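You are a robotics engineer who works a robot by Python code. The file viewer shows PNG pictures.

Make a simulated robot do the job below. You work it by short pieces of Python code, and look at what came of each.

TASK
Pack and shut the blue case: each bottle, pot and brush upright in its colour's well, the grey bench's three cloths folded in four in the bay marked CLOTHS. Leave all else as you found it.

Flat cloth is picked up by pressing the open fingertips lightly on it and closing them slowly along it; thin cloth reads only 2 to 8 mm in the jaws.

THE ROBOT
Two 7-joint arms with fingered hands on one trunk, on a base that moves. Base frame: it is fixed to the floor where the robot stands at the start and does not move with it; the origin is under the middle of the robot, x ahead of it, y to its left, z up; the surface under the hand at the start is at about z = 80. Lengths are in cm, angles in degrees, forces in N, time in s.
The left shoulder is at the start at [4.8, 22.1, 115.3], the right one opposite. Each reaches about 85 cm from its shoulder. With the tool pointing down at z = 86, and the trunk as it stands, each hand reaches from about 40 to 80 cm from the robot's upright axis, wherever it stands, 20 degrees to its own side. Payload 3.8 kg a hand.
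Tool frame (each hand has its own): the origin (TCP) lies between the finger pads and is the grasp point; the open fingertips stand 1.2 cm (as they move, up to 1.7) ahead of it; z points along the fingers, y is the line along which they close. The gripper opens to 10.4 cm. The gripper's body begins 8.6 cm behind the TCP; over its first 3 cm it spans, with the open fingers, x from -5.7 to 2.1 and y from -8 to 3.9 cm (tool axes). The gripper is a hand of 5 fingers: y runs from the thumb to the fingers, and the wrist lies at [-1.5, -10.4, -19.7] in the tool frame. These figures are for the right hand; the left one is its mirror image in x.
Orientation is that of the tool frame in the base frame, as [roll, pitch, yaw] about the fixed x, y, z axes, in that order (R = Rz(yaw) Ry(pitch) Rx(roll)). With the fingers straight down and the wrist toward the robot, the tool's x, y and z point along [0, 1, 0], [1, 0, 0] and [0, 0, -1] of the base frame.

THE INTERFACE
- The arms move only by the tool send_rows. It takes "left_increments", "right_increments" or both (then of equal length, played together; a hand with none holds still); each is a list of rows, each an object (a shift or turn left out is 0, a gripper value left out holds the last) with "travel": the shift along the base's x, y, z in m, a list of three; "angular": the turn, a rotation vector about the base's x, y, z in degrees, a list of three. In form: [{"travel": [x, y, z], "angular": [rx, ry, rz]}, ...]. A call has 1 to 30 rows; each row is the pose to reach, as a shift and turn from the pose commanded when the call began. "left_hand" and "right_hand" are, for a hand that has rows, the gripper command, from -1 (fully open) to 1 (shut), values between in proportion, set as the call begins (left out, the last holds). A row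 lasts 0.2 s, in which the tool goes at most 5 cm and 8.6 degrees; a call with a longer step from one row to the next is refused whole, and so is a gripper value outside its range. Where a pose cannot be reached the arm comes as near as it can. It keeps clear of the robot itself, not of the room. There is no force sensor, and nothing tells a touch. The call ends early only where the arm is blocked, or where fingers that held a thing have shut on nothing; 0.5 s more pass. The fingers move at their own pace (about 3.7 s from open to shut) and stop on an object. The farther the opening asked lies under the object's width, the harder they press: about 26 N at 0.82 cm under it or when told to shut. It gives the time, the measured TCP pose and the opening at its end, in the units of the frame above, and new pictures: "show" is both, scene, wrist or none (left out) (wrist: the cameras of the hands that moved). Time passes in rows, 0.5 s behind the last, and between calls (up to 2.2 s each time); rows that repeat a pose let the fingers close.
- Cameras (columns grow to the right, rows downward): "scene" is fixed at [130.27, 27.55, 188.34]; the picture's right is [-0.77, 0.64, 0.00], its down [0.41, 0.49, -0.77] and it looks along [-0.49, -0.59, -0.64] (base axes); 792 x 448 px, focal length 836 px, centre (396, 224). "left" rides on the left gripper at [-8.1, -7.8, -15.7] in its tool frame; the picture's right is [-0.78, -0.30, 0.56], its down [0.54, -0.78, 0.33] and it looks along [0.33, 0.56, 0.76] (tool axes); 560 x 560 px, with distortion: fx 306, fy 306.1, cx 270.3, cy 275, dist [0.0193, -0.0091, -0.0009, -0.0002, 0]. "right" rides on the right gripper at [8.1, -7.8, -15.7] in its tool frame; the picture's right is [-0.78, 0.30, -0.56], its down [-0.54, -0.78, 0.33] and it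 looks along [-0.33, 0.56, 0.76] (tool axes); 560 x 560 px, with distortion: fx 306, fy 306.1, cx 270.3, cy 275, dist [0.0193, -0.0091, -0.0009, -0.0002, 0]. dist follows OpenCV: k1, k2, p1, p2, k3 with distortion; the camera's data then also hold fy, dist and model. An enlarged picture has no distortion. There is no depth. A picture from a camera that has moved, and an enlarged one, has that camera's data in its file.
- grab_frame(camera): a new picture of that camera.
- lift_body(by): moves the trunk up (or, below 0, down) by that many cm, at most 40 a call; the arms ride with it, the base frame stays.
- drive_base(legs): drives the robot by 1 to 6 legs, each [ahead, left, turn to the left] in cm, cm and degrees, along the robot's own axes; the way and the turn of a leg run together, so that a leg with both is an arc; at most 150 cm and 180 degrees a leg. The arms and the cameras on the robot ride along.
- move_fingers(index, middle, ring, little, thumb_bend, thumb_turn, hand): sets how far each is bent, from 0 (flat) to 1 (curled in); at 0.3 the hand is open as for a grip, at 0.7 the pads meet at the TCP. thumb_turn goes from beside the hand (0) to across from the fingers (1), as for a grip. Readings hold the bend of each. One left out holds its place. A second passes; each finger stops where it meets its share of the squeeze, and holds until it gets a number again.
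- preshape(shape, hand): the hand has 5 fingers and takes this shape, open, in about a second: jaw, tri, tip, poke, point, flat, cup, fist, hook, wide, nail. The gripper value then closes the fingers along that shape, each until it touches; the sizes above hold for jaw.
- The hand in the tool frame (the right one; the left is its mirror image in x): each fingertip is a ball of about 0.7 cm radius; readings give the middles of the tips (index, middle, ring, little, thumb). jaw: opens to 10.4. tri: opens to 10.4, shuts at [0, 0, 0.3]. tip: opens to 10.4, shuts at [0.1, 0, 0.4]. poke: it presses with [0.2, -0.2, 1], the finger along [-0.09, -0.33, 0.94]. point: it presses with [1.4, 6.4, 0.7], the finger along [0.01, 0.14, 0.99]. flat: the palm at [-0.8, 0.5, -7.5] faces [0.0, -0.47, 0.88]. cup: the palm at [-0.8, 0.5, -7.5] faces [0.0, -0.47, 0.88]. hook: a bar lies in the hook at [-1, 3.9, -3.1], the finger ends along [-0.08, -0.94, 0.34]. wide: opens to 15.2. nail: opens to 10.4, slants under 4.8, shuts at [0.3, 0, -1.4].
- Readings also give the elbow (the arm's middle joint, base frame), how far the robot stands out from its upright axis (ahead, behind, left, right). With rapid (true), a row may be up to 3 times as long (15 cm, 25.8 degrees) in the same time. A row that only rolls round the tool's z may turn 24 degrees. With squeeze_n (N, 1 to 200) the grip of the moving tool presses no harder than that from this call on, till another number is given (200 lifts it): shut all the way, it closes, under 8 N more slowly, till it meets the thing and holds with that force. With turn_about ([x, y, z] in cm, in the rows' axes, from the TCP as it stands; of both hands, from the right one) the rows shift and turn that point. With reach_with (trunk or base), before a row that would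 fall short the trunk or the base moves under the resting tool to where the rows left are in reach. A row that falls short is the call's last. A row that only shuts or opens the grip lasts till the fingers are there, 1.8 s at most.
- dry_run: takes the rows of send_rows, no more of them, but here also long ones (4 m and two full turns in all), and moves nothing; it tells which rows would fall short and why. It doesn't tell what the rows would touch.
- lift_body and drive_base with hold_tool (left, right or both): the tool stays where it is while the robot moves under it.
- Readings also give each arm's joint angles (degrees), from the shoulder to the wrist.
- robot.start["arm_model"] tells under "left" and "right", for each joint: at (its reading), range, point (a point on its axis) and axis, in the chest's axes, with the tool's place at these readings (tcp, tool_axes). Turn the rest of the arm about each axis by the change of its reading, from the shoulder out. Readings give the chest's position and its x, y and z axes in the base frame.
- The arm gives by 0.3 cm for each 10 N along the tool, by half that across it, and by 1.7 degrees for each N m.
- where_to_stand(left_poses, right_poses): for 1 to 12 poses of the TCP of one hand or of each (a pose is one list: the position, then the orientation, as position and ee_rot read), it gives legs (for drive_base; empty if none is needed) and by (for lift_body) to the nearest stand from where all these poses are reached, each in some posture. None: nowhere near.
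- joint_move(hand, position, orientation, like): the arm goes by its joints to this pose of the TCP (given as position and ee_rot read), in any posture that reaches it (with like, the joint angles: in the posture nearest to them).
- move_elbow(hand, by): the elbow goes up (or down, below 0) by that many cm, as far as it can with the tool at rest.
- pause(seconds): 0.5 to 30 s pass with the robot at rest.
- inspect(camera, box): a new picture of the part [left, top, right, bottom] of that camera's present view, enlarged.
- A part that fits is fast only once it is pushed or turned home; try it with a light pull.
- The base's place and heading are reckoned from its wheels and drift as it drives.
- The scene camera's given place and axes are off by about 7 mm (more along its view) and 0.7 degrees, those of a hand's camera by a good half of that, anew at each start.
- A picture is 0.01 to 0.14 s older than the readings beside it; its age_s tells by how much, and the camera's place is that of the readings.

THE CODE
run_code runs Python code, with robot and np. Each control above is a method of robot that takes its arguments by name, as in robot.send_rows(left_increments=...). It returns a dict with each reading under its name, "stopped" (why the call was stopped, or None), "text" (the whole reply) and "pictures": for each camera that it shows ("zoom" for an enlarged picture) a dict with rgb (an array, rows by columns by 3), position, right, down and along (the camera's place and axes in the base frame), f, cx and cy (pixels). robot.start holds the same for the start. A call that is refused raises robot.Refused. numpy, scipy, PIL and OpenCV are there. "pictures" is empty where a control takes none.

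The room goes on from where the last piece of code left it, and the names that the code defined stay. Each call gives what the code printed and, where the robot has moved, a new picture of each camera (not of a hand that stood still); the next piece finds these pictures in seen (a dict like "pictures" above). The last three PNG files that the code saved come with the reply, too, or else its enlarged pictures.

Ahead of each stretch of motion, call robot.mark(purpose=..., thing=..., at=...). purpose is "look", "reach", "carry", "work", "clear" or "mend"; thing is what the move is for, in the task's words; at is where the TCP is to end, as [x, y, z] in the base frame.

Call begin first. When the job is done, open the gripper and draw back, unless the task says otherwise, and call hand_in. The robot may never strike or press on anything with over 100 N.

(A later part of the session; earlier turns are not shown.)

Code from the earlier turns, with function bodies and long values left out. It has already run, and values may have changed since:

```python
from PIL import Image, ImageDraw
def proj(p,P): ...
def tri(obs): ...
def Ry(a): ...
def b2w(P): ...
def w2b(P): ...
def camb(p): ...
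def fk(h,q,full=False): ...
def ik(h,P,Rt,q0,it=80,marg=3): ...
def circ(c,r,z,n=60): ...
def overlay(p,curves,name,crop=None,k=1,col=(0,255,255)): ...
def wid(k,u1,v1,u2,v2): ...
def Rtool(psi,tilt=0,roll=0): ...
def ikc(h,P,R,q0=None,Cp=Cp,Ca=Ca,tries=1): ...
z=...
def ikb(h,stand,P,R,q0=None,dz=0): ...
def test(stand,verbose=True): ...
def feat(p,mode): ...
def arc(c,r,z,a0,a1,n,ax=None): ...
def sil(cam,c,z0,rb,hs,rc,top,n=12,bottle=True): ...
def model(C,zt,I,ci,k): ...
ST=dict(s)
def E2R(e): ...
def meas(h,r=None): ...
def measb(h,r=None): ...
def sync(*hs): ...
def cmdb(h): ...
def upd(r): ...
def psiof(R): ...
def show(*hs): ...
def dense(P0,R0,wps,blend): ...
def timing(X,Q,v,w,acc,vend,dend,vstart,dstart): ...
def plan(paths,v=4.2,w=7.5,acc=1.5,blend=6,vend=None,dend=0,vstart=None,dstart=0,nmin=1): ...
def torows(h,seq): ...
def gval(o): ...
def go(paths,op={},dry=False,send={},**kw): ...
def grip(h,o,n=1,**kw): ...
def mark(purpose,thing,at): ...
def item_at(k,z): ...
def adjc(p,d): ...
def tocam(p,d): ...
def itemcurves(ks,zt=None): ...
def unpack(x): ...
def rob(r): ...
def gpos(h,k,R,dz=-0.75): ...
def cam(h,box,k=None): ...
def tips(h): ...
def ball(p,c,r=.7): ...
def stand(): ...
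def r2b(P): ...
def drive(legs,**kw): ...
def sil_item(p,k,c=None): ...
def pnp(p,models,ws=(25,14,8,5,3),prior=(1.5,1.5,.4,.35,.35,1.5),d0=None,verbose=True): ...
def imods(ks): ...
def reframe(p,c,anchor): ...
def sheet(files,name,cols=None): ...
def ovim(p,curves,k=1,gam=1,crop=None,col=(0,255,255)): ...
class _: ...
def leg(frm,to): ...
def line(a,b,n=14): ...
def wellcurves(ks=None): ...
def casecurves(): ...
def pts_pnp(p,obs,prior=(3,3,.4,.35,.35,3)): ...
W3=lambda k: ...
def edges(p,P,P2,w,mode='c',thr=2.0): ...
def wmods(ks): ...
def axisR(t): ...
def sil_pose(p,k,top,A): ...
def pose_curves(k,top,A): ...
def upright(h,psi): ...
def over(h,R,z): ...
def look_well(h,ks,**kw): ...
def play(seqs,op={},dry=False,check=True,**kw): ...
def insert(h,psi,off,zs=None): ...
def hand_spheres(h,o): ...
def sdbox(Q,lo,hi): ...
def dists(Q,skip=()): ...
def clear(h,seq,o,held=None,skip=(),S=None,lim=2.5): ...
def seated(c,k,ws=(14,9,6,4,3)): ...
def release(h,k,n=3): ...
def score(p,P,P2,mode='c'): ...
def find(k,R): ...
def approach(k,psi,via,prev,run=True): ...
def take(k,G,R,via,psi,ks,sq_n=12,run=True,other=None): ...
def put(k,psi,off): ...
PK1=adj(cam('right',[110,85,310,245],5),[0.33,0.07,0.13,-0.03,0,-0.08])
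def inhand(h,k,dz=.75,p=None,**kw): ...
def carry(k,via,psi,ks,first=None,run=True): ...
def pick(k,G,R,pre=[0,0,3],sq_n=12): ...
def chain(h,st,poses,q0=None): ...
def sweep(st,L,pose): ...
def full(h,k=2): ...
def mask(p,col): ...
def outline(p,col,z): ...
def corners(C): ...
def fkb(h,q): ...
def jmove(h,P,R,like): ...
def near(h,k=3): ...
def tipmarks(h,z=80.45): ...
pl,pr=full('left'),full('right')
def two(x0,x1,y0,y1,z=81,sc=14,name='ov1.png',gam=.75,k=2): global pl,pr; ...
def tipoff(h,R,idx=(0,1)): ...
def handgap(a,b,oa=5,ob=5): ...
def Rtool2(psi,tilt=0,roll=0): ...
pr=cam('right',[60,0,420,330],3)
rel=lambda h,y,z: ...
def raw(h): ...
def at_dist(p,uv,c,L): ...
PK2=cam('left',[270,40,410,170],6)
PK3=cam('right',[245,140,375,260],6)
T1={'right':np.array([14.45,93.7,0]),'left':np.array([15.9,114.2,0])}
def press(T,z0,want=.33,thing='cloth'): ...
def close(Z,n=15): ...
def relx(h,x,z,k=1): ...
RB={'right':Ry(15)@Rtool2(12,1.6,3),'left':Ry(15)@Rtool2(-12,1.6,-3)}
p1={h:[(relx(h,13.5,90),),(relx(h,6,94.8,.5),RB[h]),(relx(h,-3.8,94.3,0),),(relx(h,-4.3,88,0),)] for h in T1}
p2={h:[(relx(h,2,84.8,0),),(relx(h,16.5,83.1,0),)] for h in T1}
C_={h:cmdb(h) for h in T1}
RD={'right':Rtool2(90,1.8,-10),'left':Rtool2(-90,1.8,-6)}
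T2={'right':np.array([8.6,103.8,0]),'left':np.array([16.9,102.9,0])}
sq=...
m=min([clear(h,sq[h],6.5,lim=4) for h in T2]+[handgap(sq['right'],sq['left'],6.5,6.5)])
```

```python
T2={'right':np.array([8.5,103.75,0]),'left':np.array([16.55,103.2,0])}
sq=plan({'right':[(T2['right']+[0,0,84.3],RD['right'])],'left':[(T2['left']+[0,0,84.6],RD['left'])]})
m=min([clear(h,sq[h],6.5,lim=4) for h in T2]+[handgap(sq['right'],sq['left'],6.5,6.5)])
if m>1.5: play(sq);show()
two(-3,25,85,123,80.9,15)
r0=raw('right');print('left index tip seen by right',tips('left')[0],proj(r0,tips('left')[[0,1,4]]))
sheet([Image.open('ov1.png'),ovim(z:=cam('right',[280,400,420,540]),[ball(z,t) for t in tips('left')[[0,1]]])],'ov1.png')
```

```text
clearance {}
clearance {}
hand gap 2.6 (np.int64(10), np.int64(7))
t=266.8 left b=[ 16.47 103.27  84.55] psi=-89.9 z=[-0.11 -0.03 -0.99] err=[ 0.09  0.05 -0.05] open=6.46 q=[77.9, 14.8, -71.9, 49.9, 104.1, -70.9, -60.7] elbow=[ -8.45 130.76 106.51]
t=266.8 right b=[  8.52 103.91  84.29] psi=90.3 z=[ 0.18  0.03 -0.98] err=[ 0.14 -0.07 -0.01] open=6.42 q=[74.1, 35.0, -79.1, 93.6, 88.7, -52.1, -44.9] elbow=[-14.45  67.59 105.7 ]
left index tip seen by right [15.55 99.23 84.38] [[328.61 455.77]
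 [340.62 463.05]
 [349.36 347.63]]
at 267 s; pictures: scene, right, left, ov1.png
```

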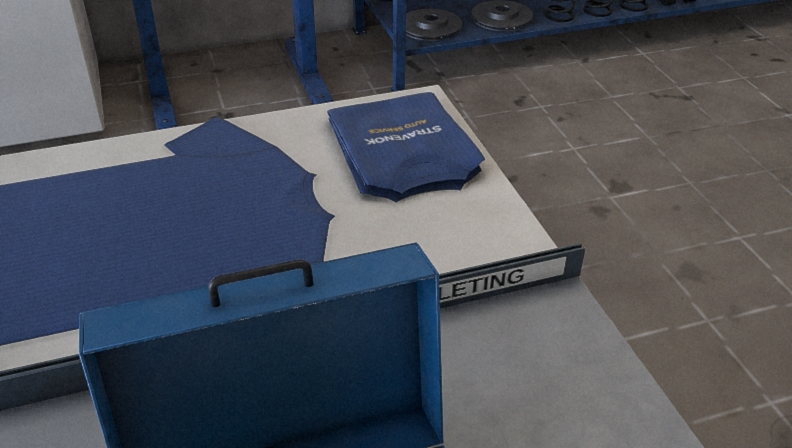

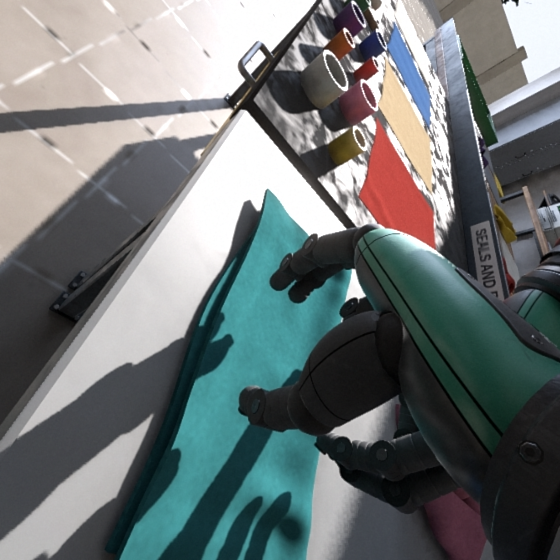

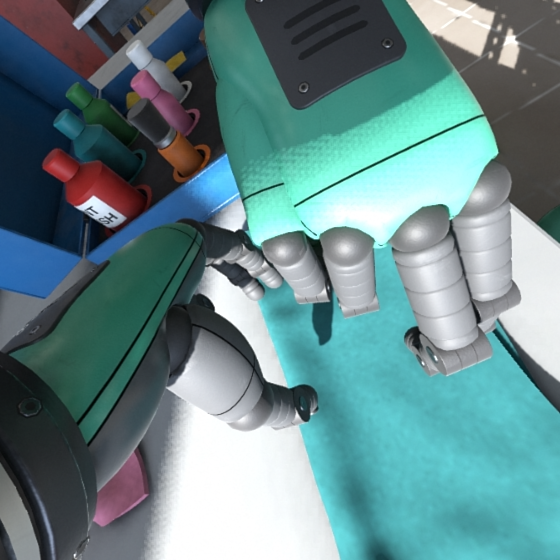

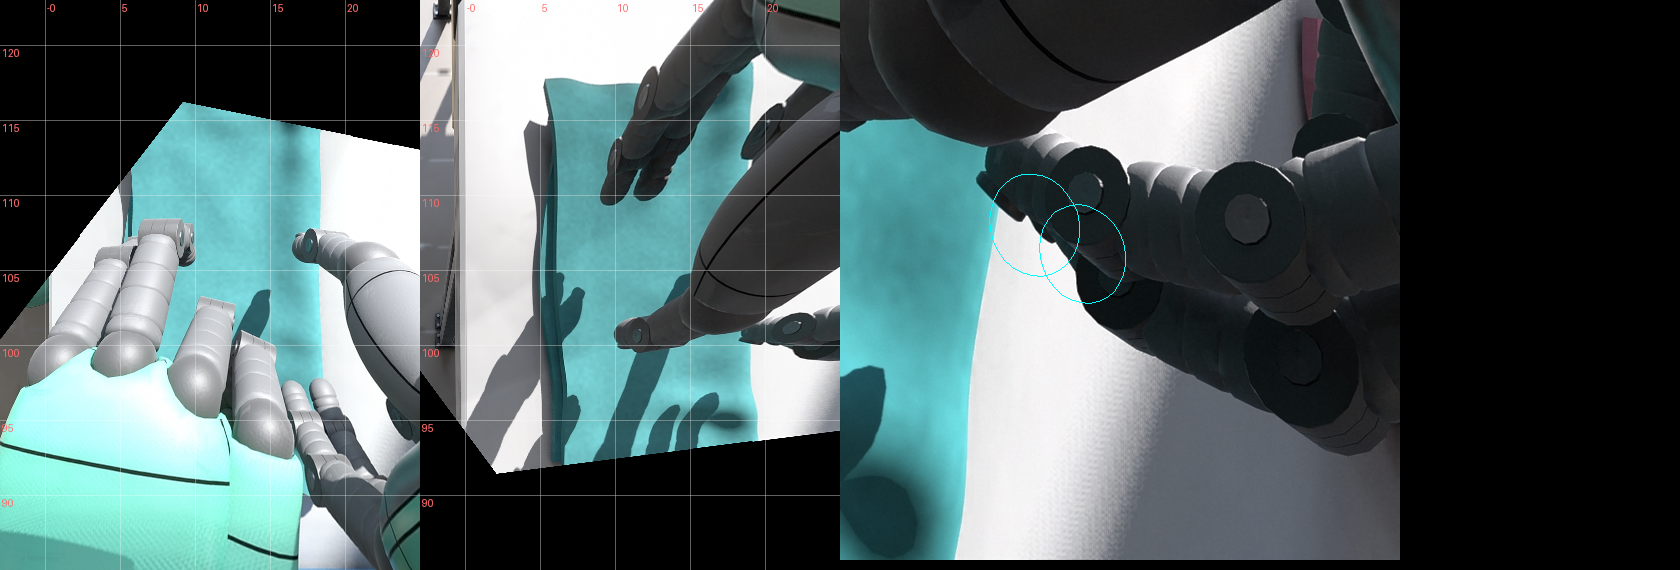

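```python
Z=press(T2,{'right':81.6,'left':81.72},thing='teal cloth');close(Z,18)
sheet([ovim(cam('left',[200,260,480,540]),[],gam=.9),ovim(cam('right',[120,220,400,500]),[],gam=.7)],'ov1.png')
```

```text
deflection {'right': 0.25, 'left': 0.4} {'right': 81.84, 'left': 82.07}
t=272.0 right b=[  8.52 103.98  81.88] psi=90.4 z=[ 0.18  0.03 -0.98] err=[ 0.21 -0.09  0.3 ] open=0.0 q=[71.6, 34.0, -79.6, 91.4, 87.8, -50.0, -47.1] elbow=[-14.72  68.   104.58]
t=272.0 left b=[ 16.42 103.19  82.13] psi=-89.9 z=[-0.11 -0.03 -0.99] err=[0.03 0.13 0.28] open=0.04 q=[76.8, 13.1, -73.9, 46.1, 105.6, -69.0, -63.9] elbow=[ -8.58 129.86 105.9 ]
[[[0.78, 0.3, 0.38], [-0.88, 0.34, 0.53], [-2.45, -0.75, -6.28], [-3.55, -0.69, -6.93], [-0.16, -1.56, 0.35]], [[-0.24, 0.53, 0.5], [0.74, 0.51, 0.26], [2.55, -0.67, -6.46], [3.65, -0.74, -6.97], [-0.04, -1.61, 0.42]]]
at 273 s; pictures: scene, right, left, ov1.png
```

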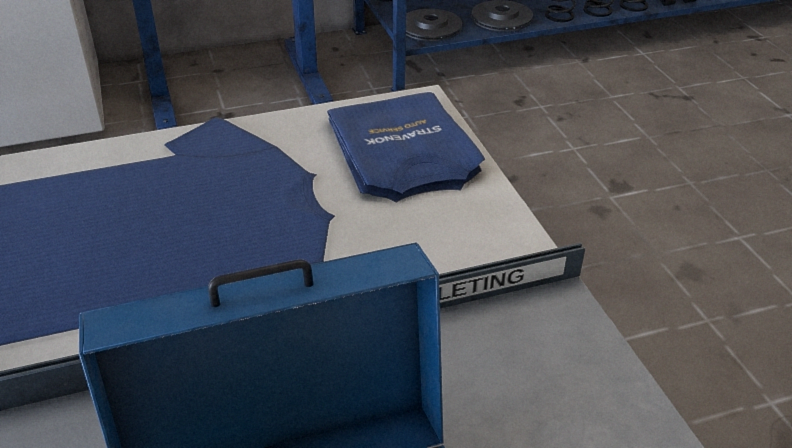

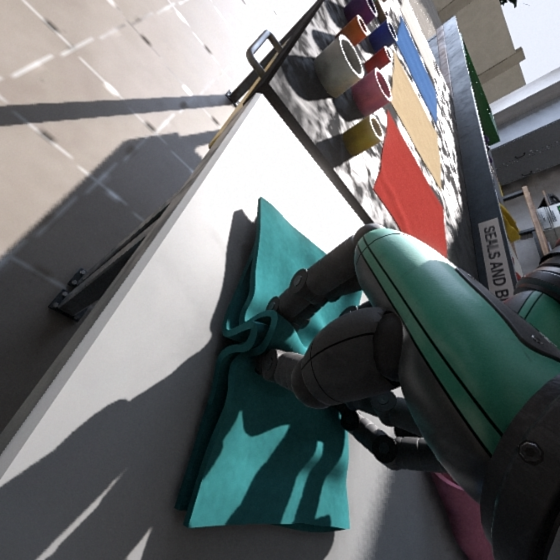

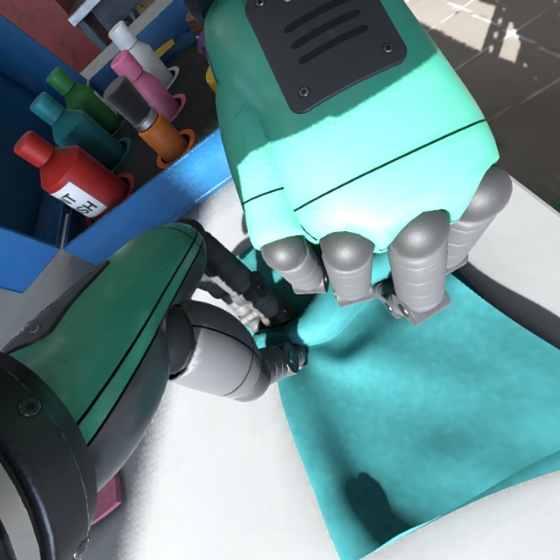

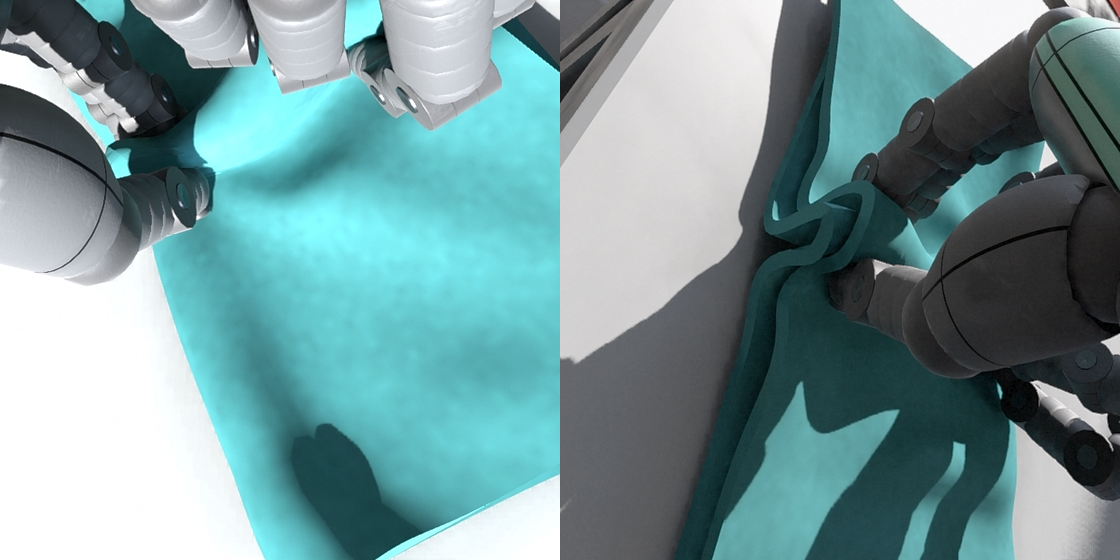

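```python
mark('carry','teal cloth',[9.5,53.3,84])
go({h:[(T2[h]+[.5,0,92],),(T2[h]+[1.0,0,106.5+(.3 if h=='left' else 0)],)] for h in T2},v=2.8,vstart=.9,dstart=3);show()
a=cam('right',[80,220,400,540]);ovim(a,[],gam=.7).save('ov1.png')
print(ST['left_fingertips'],ST['right_fingertips'])
```

```text
t=275.9 left b=[ 17.48 103.3  106.9 ] psi=-89.9 z=[-0.11 -0.03 -0.99] err=[0.12 0.03 0.1 ] open=0.0 q=[99.4, 12.4, -68.9, 45.6, 110.7, -87.3, -50.1] elbow=[ -6.93 129.51 117.4 ]
t=275.9 right b=[  9.52 103.86 106.59] psi=90.2 z=[ 0.18  0.03 -0.98] err=[ 0.09 -0.06  0.09] open=0.0 q=[94.5, 32.2, -68.8, 91.7, 101.7, -72.3, -36.6] elbow=[-11.86  68.63 115.08]
[[-0.91, 0.41, 0.48], [1.04, 0.49, 0.51], [2.49, -0.45, -6.59], [3.68, -0.43, -7.08], [-0.27, -1.58, 0.42]] [[0.78, 0.3, 0.38], [-0.72, 0.44, 0.49], [-2.52, -0.4, -6.56], [-3.63, -0.6, -6.99], [-0.16, -1.56, 0.35]]
at 277 s; pictures: scene, right, left, ov1.png
```

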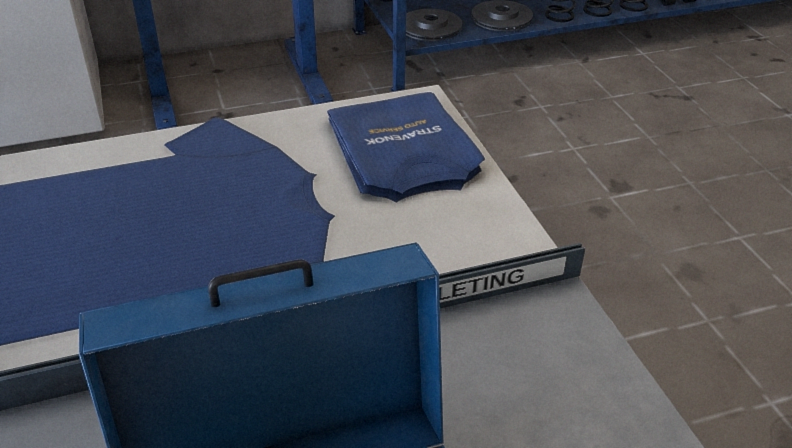

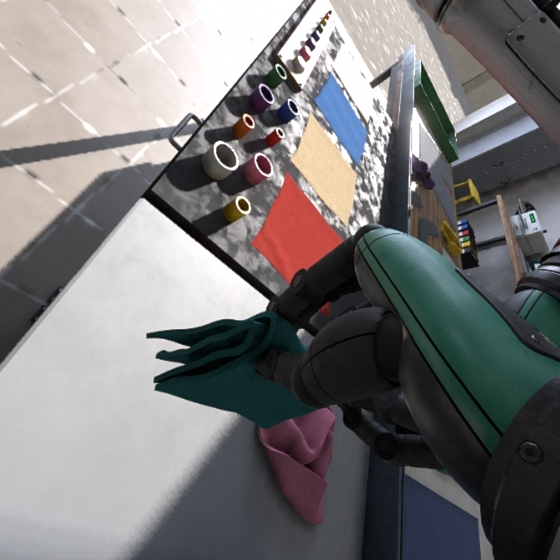

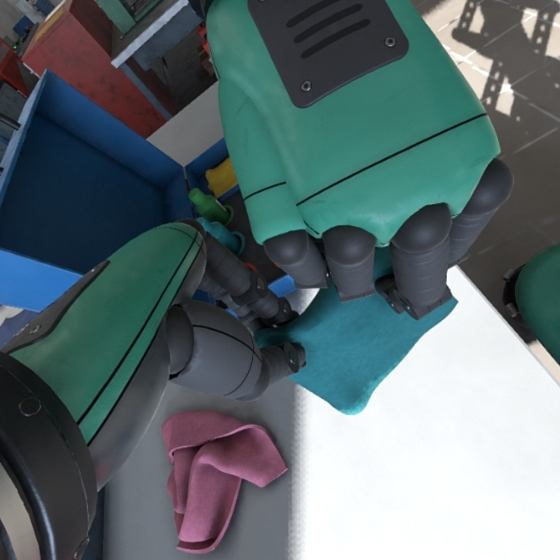

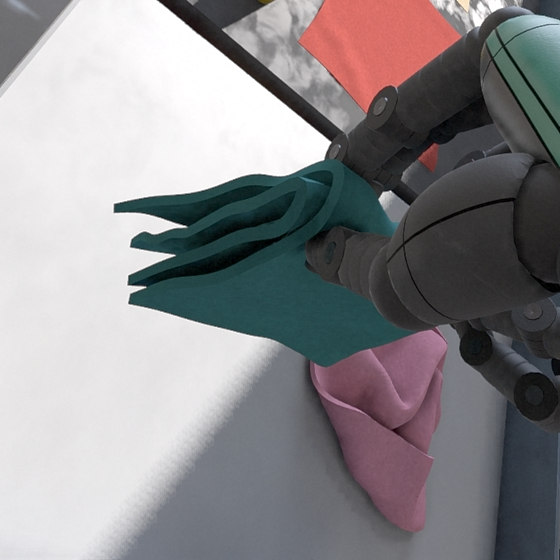

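```python
PK4=cam('left',[150,400,300,560],6);PK5=cam('right',[240,390,360,530],6)
drive([leg(stand(),[-41.3,37.2,stand()[2]])]);show()
pr=cam('right',[100,0,460,330],3)
c,d=pnp(pr,wmods(['brown','white','purple','pink','yellow']),ws=(30,20,14,9,6,4,3),prior=(1.5,1.5,.4,.35,.35,1));ovim(c,wellcurves()+casecurves(),gam=.7,k=.6).save('ov1.png')
```

```text
stand [-41.93  37.4   -2.43] [102.22, 46.73, -112.7] [68.0, 35.0, 33.0, 43.0]
t=281.6 left b=[ 17.56  35.18 106.75] psi=-90.3 z=[-0.11 -0.03 -0.99] err=[0. 0. 0.] open=0.0 q=[99.3, 12.2, -69.0, 45.5, 110.7, -87.2, -50.2] elbow=[ -6.7   61.59 117.41]
t=281.6 right b=[  9.57  35.8  106.46] psi=90.0 z=[ 0.18  0.03 -0.98] err=[0. 0. 0.] open=0.0 q=[94.3, 32.3, -68.8, 91.8, 101.7, -72.1, -36.8] elbow=[-12.15   0.72 115.01]
pnp [-0.4  -1.11  0.22  0.18  0.18 -0.51] n 197 med px 0.13 inl 0.94
at 283 s; pictures: scene, right, left, ov1.png
```

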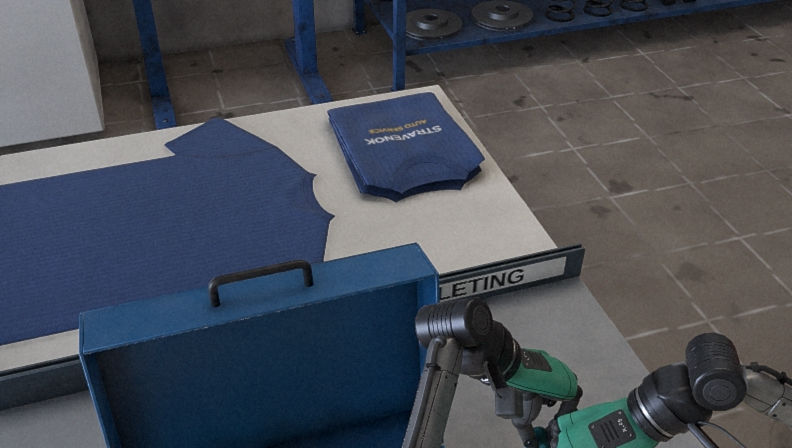

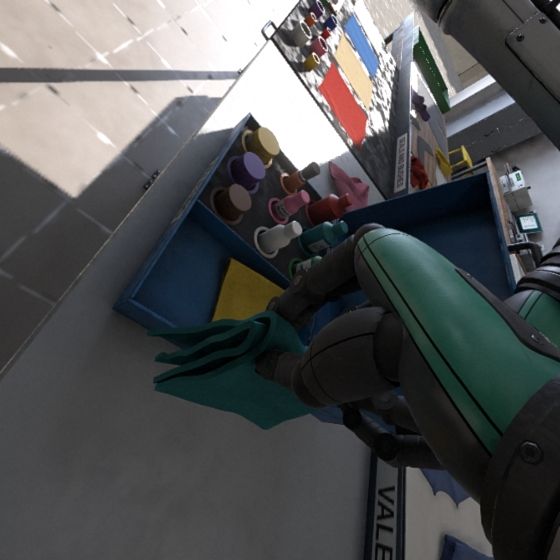

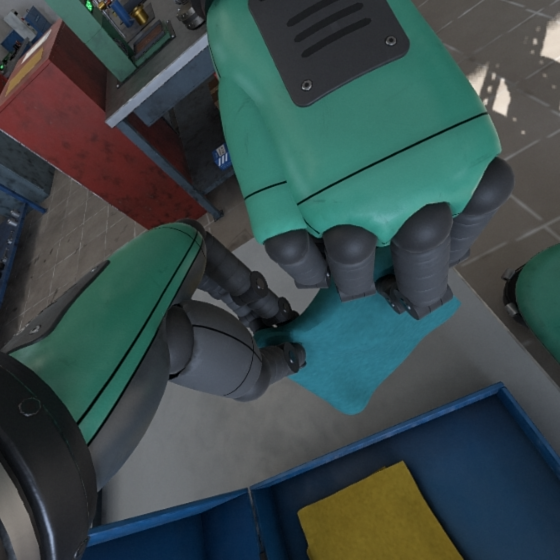

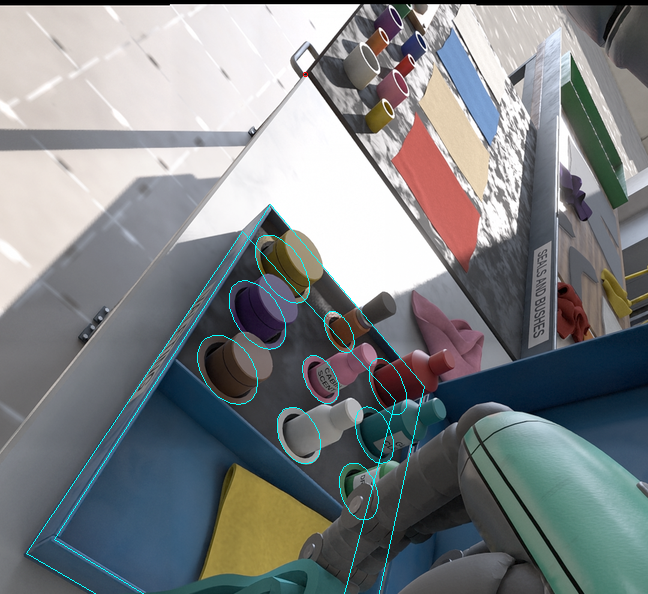

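```python
reframe(pr,c,[12,50,83]);show();print(stand())
B={h:cmdb(h)[0] for h in T2}
def rel(h,y,z,x=9.1): return B[h]+[x-B['right'][0],y-B['right'][1],z-B['right'][2]]
mark('carry','teal cloth',rel('right',53,84.4))
sq=plan({h:[(rel(h,32,99),),(rel(h,32.5,94),),(rel(h,39.5,93.2),),(rel(h,43.5,90.5),),(rel(h,46.5,87.6),),(rel(h,50.3,85.9),),(rel(h,52.8,84.5),)] for h in T2},v=2.4,vend=1.3,dend=20,blend=1.8)
m=min(clear(h,sq[h],0,lim=4) for h in T2)
if m>.8: play(sq);show()
a=cam('left',[200,230,440,470]);b=cam('right',[90,270,380,560])
sheet([ovim(a,[],gam=.6),ovim(b,[],gam=.6)],'ov1.png')
```

```text
reframe: anchor off by [ 0.3   1.11 -0.25] turn 0.51
t=281.6 left b=[ 17.12  34.02 106.75] psi=-90.8 z=[-0.11 -0.03 -0.99] err=[0. 0. 0.] open=0.0 q=[99.3, 12.2, -69.0, 45.5, 110.7, -87.2, -50.2] elbow=[ -6.91  60.65 117.41]
t=281.6 right b=[  9.13  34.71 106.46] psi=89.5 z=[ 0.18  0.03 -0.98] err=[0. 0. 0.] open=0.0 q=[94.3, 32.3, -68.8, 91.8, 101.7, -72.1, -36.8] elbow=[-12.9   -0.17 115.01]
[-42.35  36.77  -2.94]
clearance {'case': (1.5, 22, 3), 'brown': (3.7, 22, 6)}
clearance {'case': (3.4, 22, 14)}
t=288.4 left b=[17.05 52.22 84.8 ] psi=-90.7 z=[-0.11 -0.03 -0.99] err=[ 0.12 -0.01  0.01] open=0.0 q=[76.5, 33.6, -69.3, 52.4, 110.1, -80.2, -74.7] elbow=[-11.06  71.26 107.18]
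t=288.4 right b=[ 9.08 52.92 84.49] psi=89.6 z=[ 0.18  0.03 -0.98] err=[ 0.12 -0.03 -0.01] open=0.0 q=[78.1, 3.7, -83.5, 69.8, 82.0, -49.6, -34.9] elbow=[-10.61  14.15 105.99]
at 288 s; pictures: scene, right, left, ov1.png
```

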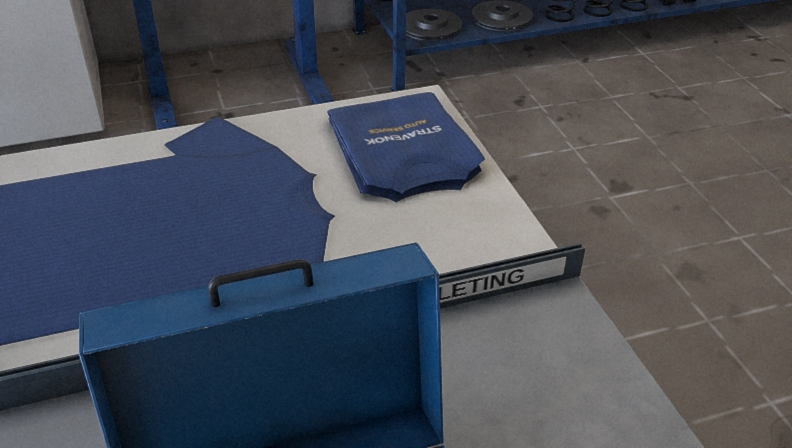

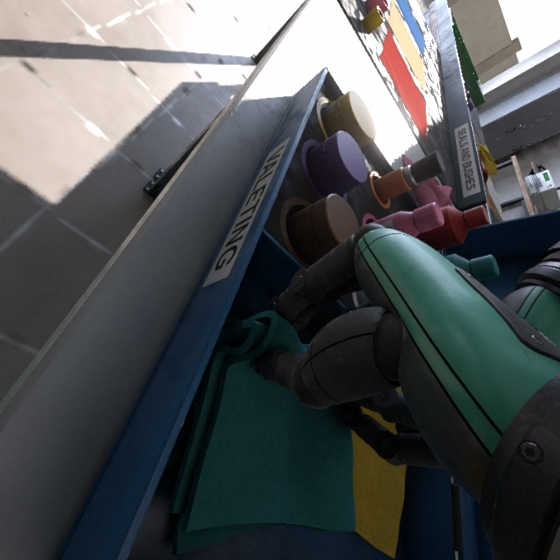

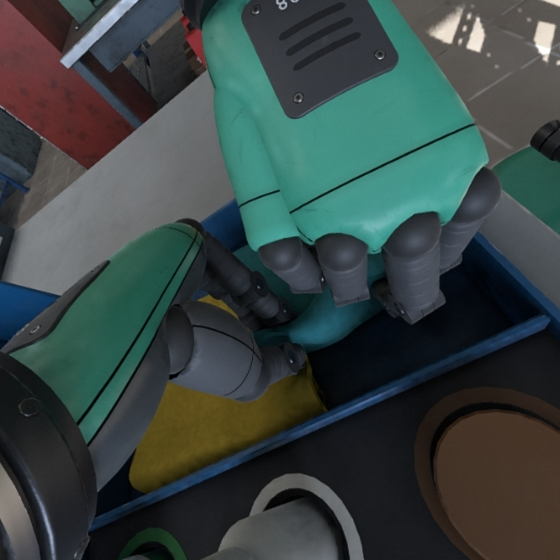

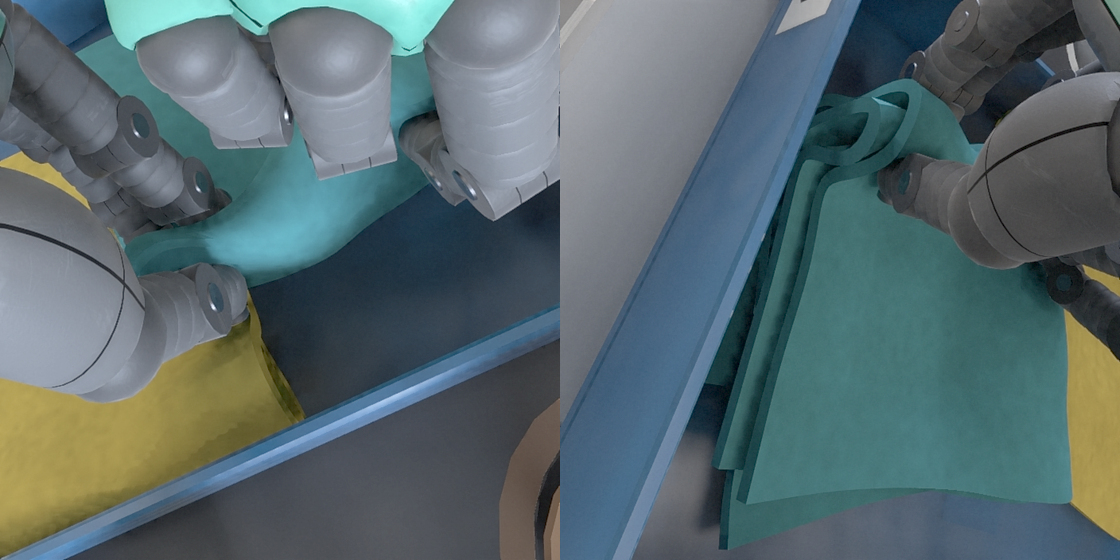

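```python
mark('clear','teal cloth',[12,38,101])
C_={h:cmdb(h) for h in T2}
sq={h:[(C_[h][0]+[0,0,z],C_[h][1]) for z in(.15,.3,.5,.8,1.2)] for h in T2}
min(clear(h,sq[h],2.8,lim=4) for h in T2);play(sq,{'left':2.8,'right':2.8})
sq=plan({'right':[(C_['right'][0]+[0,0,6],),([8,47,97],Rtool2(70,0,-5)),([12,35,101],Rtool(17))],'left':[(C_['left'][0]+[0,0,6],),([18,58,98],Rtool2(-70,0,-3)),([14,62,102],Rtool(-20))]},vstart=1.5,dstart=2,v=3.5)
m=min([clear(h,sq[h],3.5,lim=4) for h in T2]+[handgap(sq['right'],sq['left'],3.5,3.5)])
if m>1.2: play(sq,{'left':4.5,'right':4.5});show();two(3,37,37,62,82,17)
```

```text
clearance {'case': (1.4, 0, 3), 'brown': (3.0, 0, 6)}
clearance {'case': (2.2, 0, 14)}
clearance {'case': (2.2, 0, 0), 'brown': (3.4, 0, 4)}
clearance {'case': (3.1, 0, 2)}
hand gap 2.5 (np.int64(12), np.int64(15))
t=293.6 left b=[ 13.96  62.11 102.06] psi=-20.0 z=[ 0. -0. -1.] err=[ 0.12 -0.    0.06] open=4.45 q=[88.7, 70.3, -69.6, 106.0, 79.0, -67.0, 19.1] elbow=[-22.49  84.48 114.68]
t=293.6 right b=[ 12.04  35.07 101.01] psi=17.2 z=[-0.  0. -1.] err=[ 0.05 -0.06  0.01] open=4.45 q=[95.1, 29.0, -78.8, 100.6, 60.9, -76.7, 52.3] elbow=[-12.02   1.53 115.01]
at 294 s; pictures: scene, right, left, ov1.png
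```

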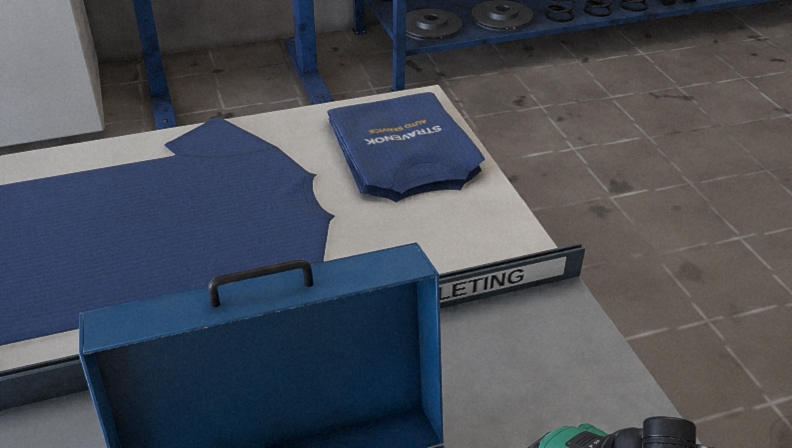

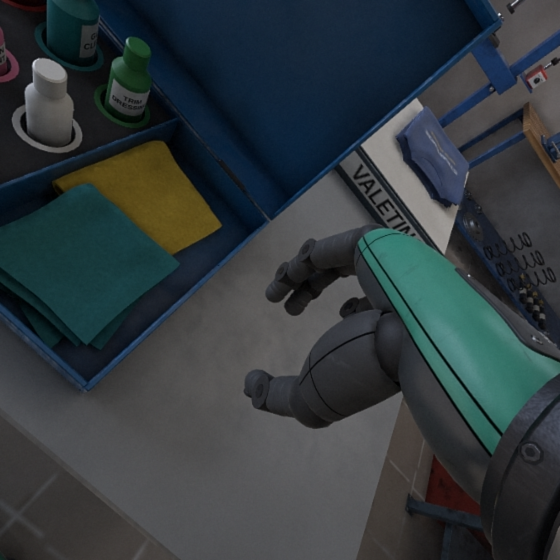

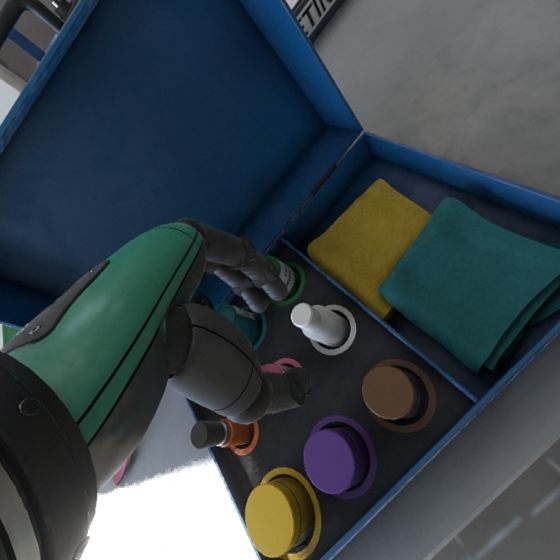

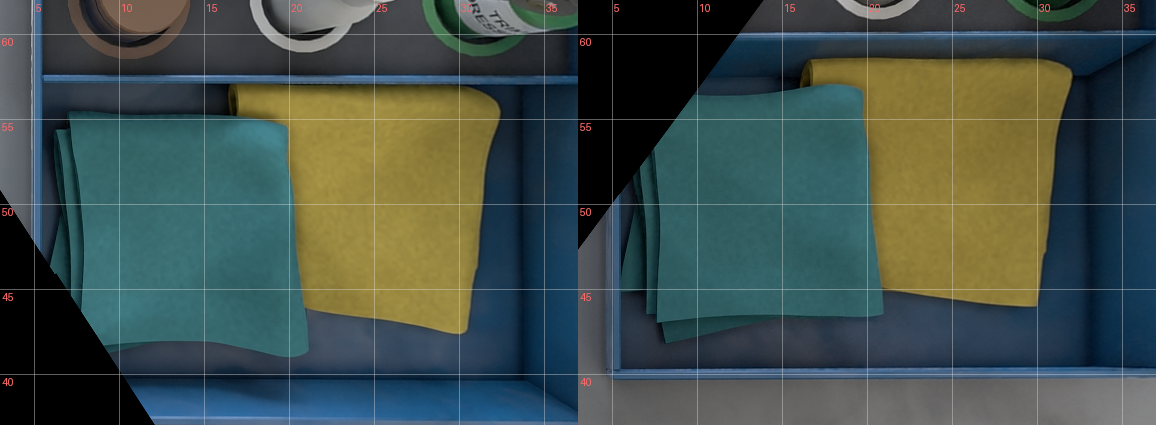

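```python
for i,p in enumerate((PK2,PK4,PK3)): ovim(p,[],gam=.75).save(f'pk{i}.png');print(p['position'])
```

```text
[  1.65 127.77 117.98]
[ 11.17 111.5  123.37]
[ -4.35 108.38 116.62]
at 294 s; pictures: pk0.png, pk1.png, pk2.png
```

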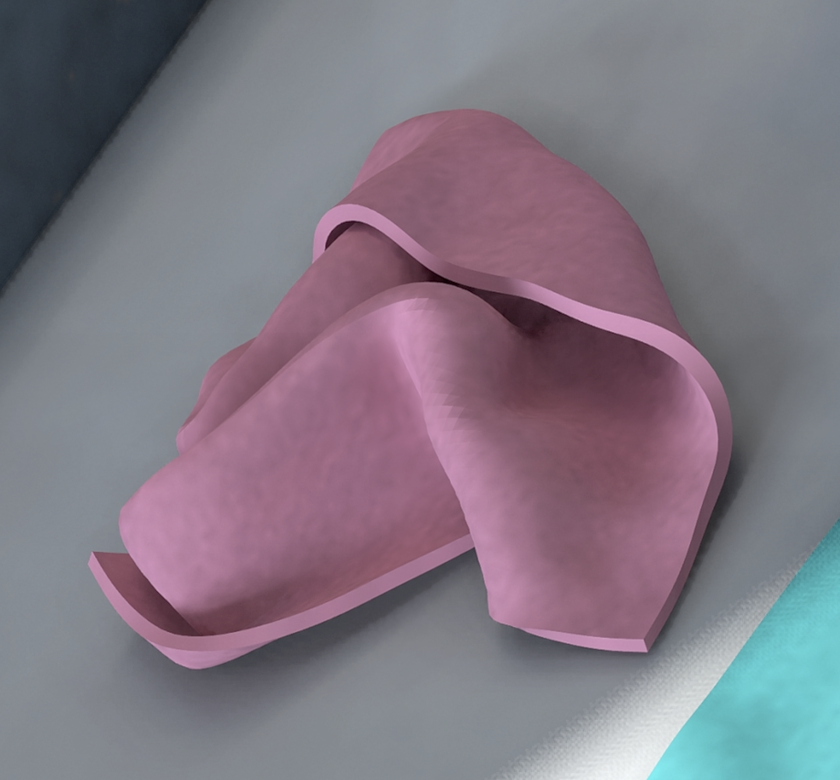

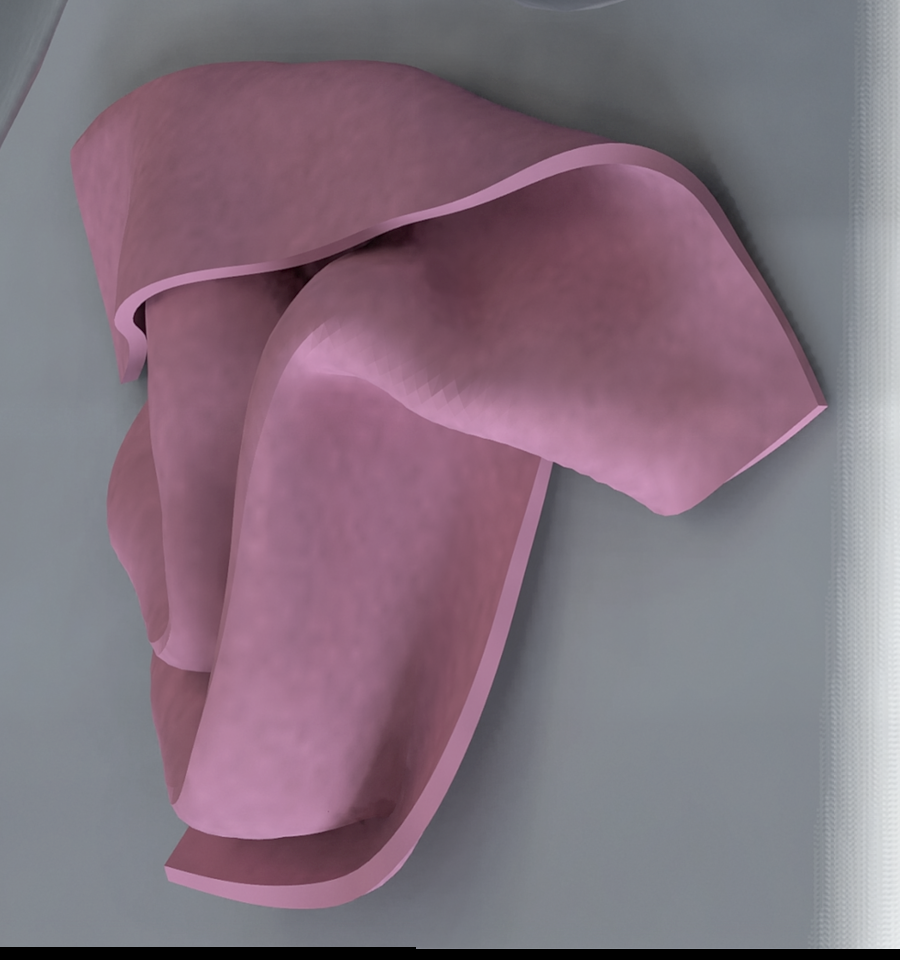

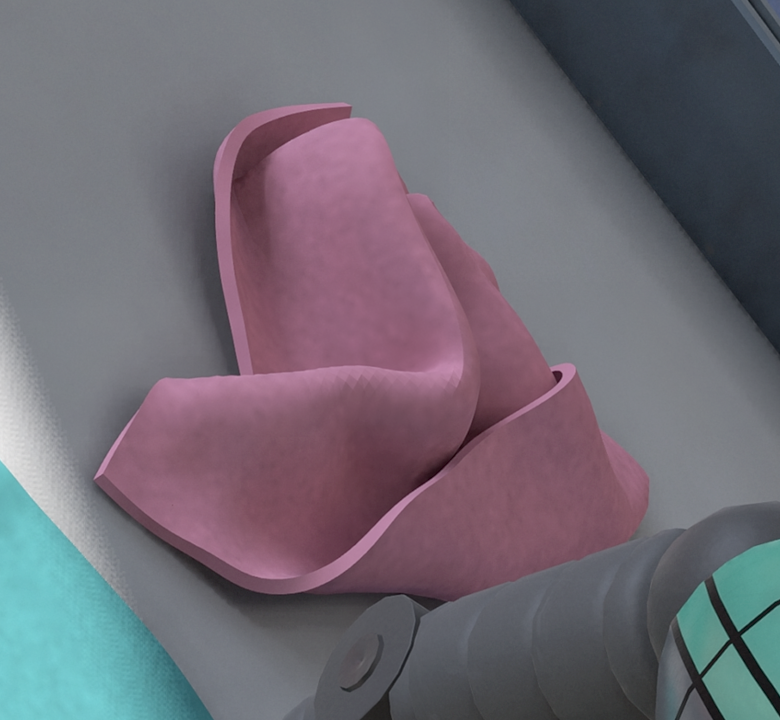

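```python
print(tri([(PK2,92,553),(PK4,165,868)]),tri([(PK2,646,648),(PK4,824,405)]),tri([(PK3,97,477),(PK1,112,268)]))
mark('reach','pink cloth',[34.5,107,81.5])
drive([leg(stand(),[-35.5,113,0])]);show()
two(10,62,85,128,80.45,13)
```

```text
(array([ 48.21, 111.64,  83.93]), [0.0, 0.0]) (array([ 31.4 , 107.94,  81.41]), [0.01, 0.01]) (array([ 32.32, 108.81,  79.91]), [0.07, 0.07])
stand [-34.8  112.2   -0.14] [170.66, 14.12, -109.9] [61.0, 35.0, 56.0, 41.0]
t=298.3 left b=[ 19.85 140.43 102.08] psi=-17.2 z=[ 0. -0. -1.] err=[0. 0. 0.] open=4.45 q=[88.7, 70.3, -69.6, 105.9, 79.1, -67.0, 18.9] elbow=[-17.68 161.02 114.7 ]
t=298.3 right b=[ 19.27 113.38 101.01] psi=20.2 z=[-0.  0. -1.] err=[0. 0. 0.] open=4.45 q=[95.0, 29.0, -78.8, 100.7, 60.9, -76.7, 52.3] elbow=[ -2.99  78.73 114.99]
at 298 s; pictures: scene, right, left, ov1.png
```

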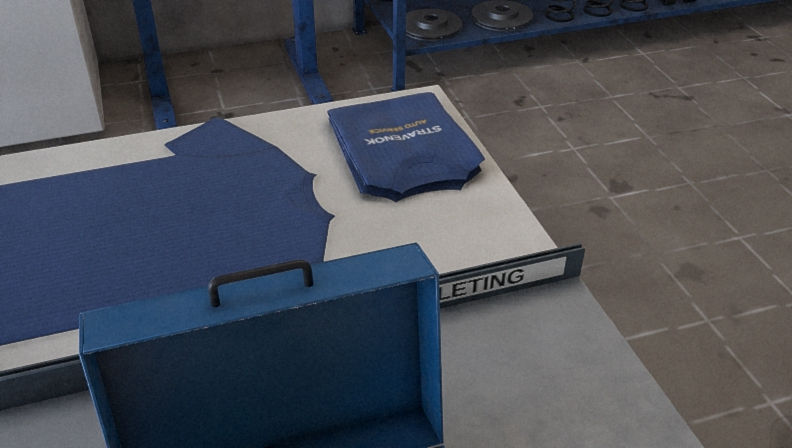

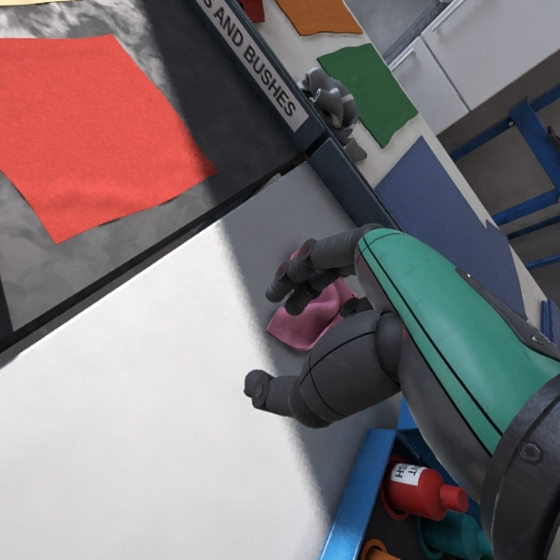

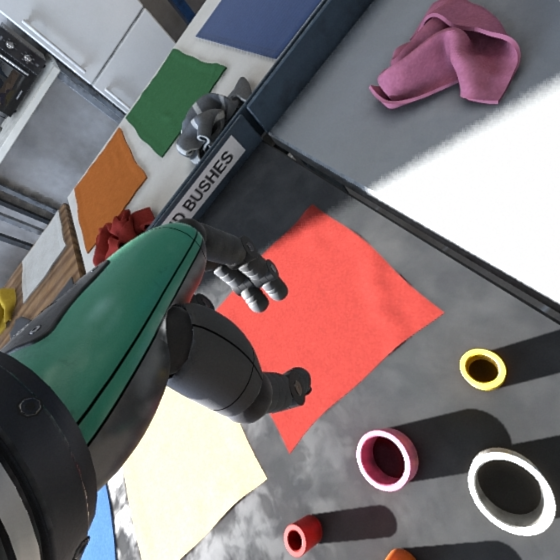

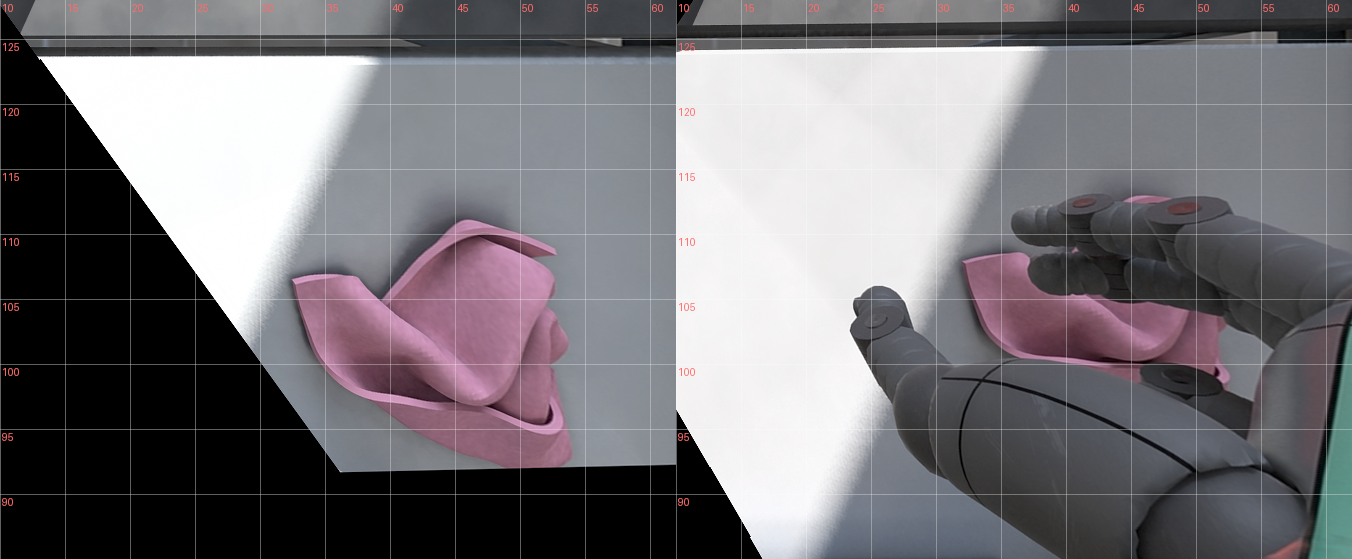

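```python
import inspect as _i
show('left','right'); print(stand())
two(15,62,85,122,81,18)
sheet([ovim(pl,[],1,.75),ovim(pr,[],1,.75)],'ov2.png')
s=robot.grab_frame(camera='scene')['pictures']['scene']; Image.fromarray(s['rgb']).resize((1584,896)).save('ov3.png')
```

```text
t=298.3 left b=[ 19.85 140.43 102.08] psi=-17.2 z=[ 0. -0. -1.] err=[0. 0. 0.] open=4.45 q=[88.7, 70.3, -69.6, 105.9, 79.1, -67.0, 18.9] elbow=[-17.68 161.02 114.7 ]
t=298.3 right b=[ 19.27 113.38 101.01] psi=20.2 z=[-0.  0. -1.] err=[0. 0. 0.] open=4.45 q=[95.0, 29.0, -78.8, 100.7, 60.9, -76.7, 52.3] elbow=[ -2.99  78.73 114.99]
[-34.8  112.2   -0.14]
at 298 s; pictures: ov1.png, ov3.png
```

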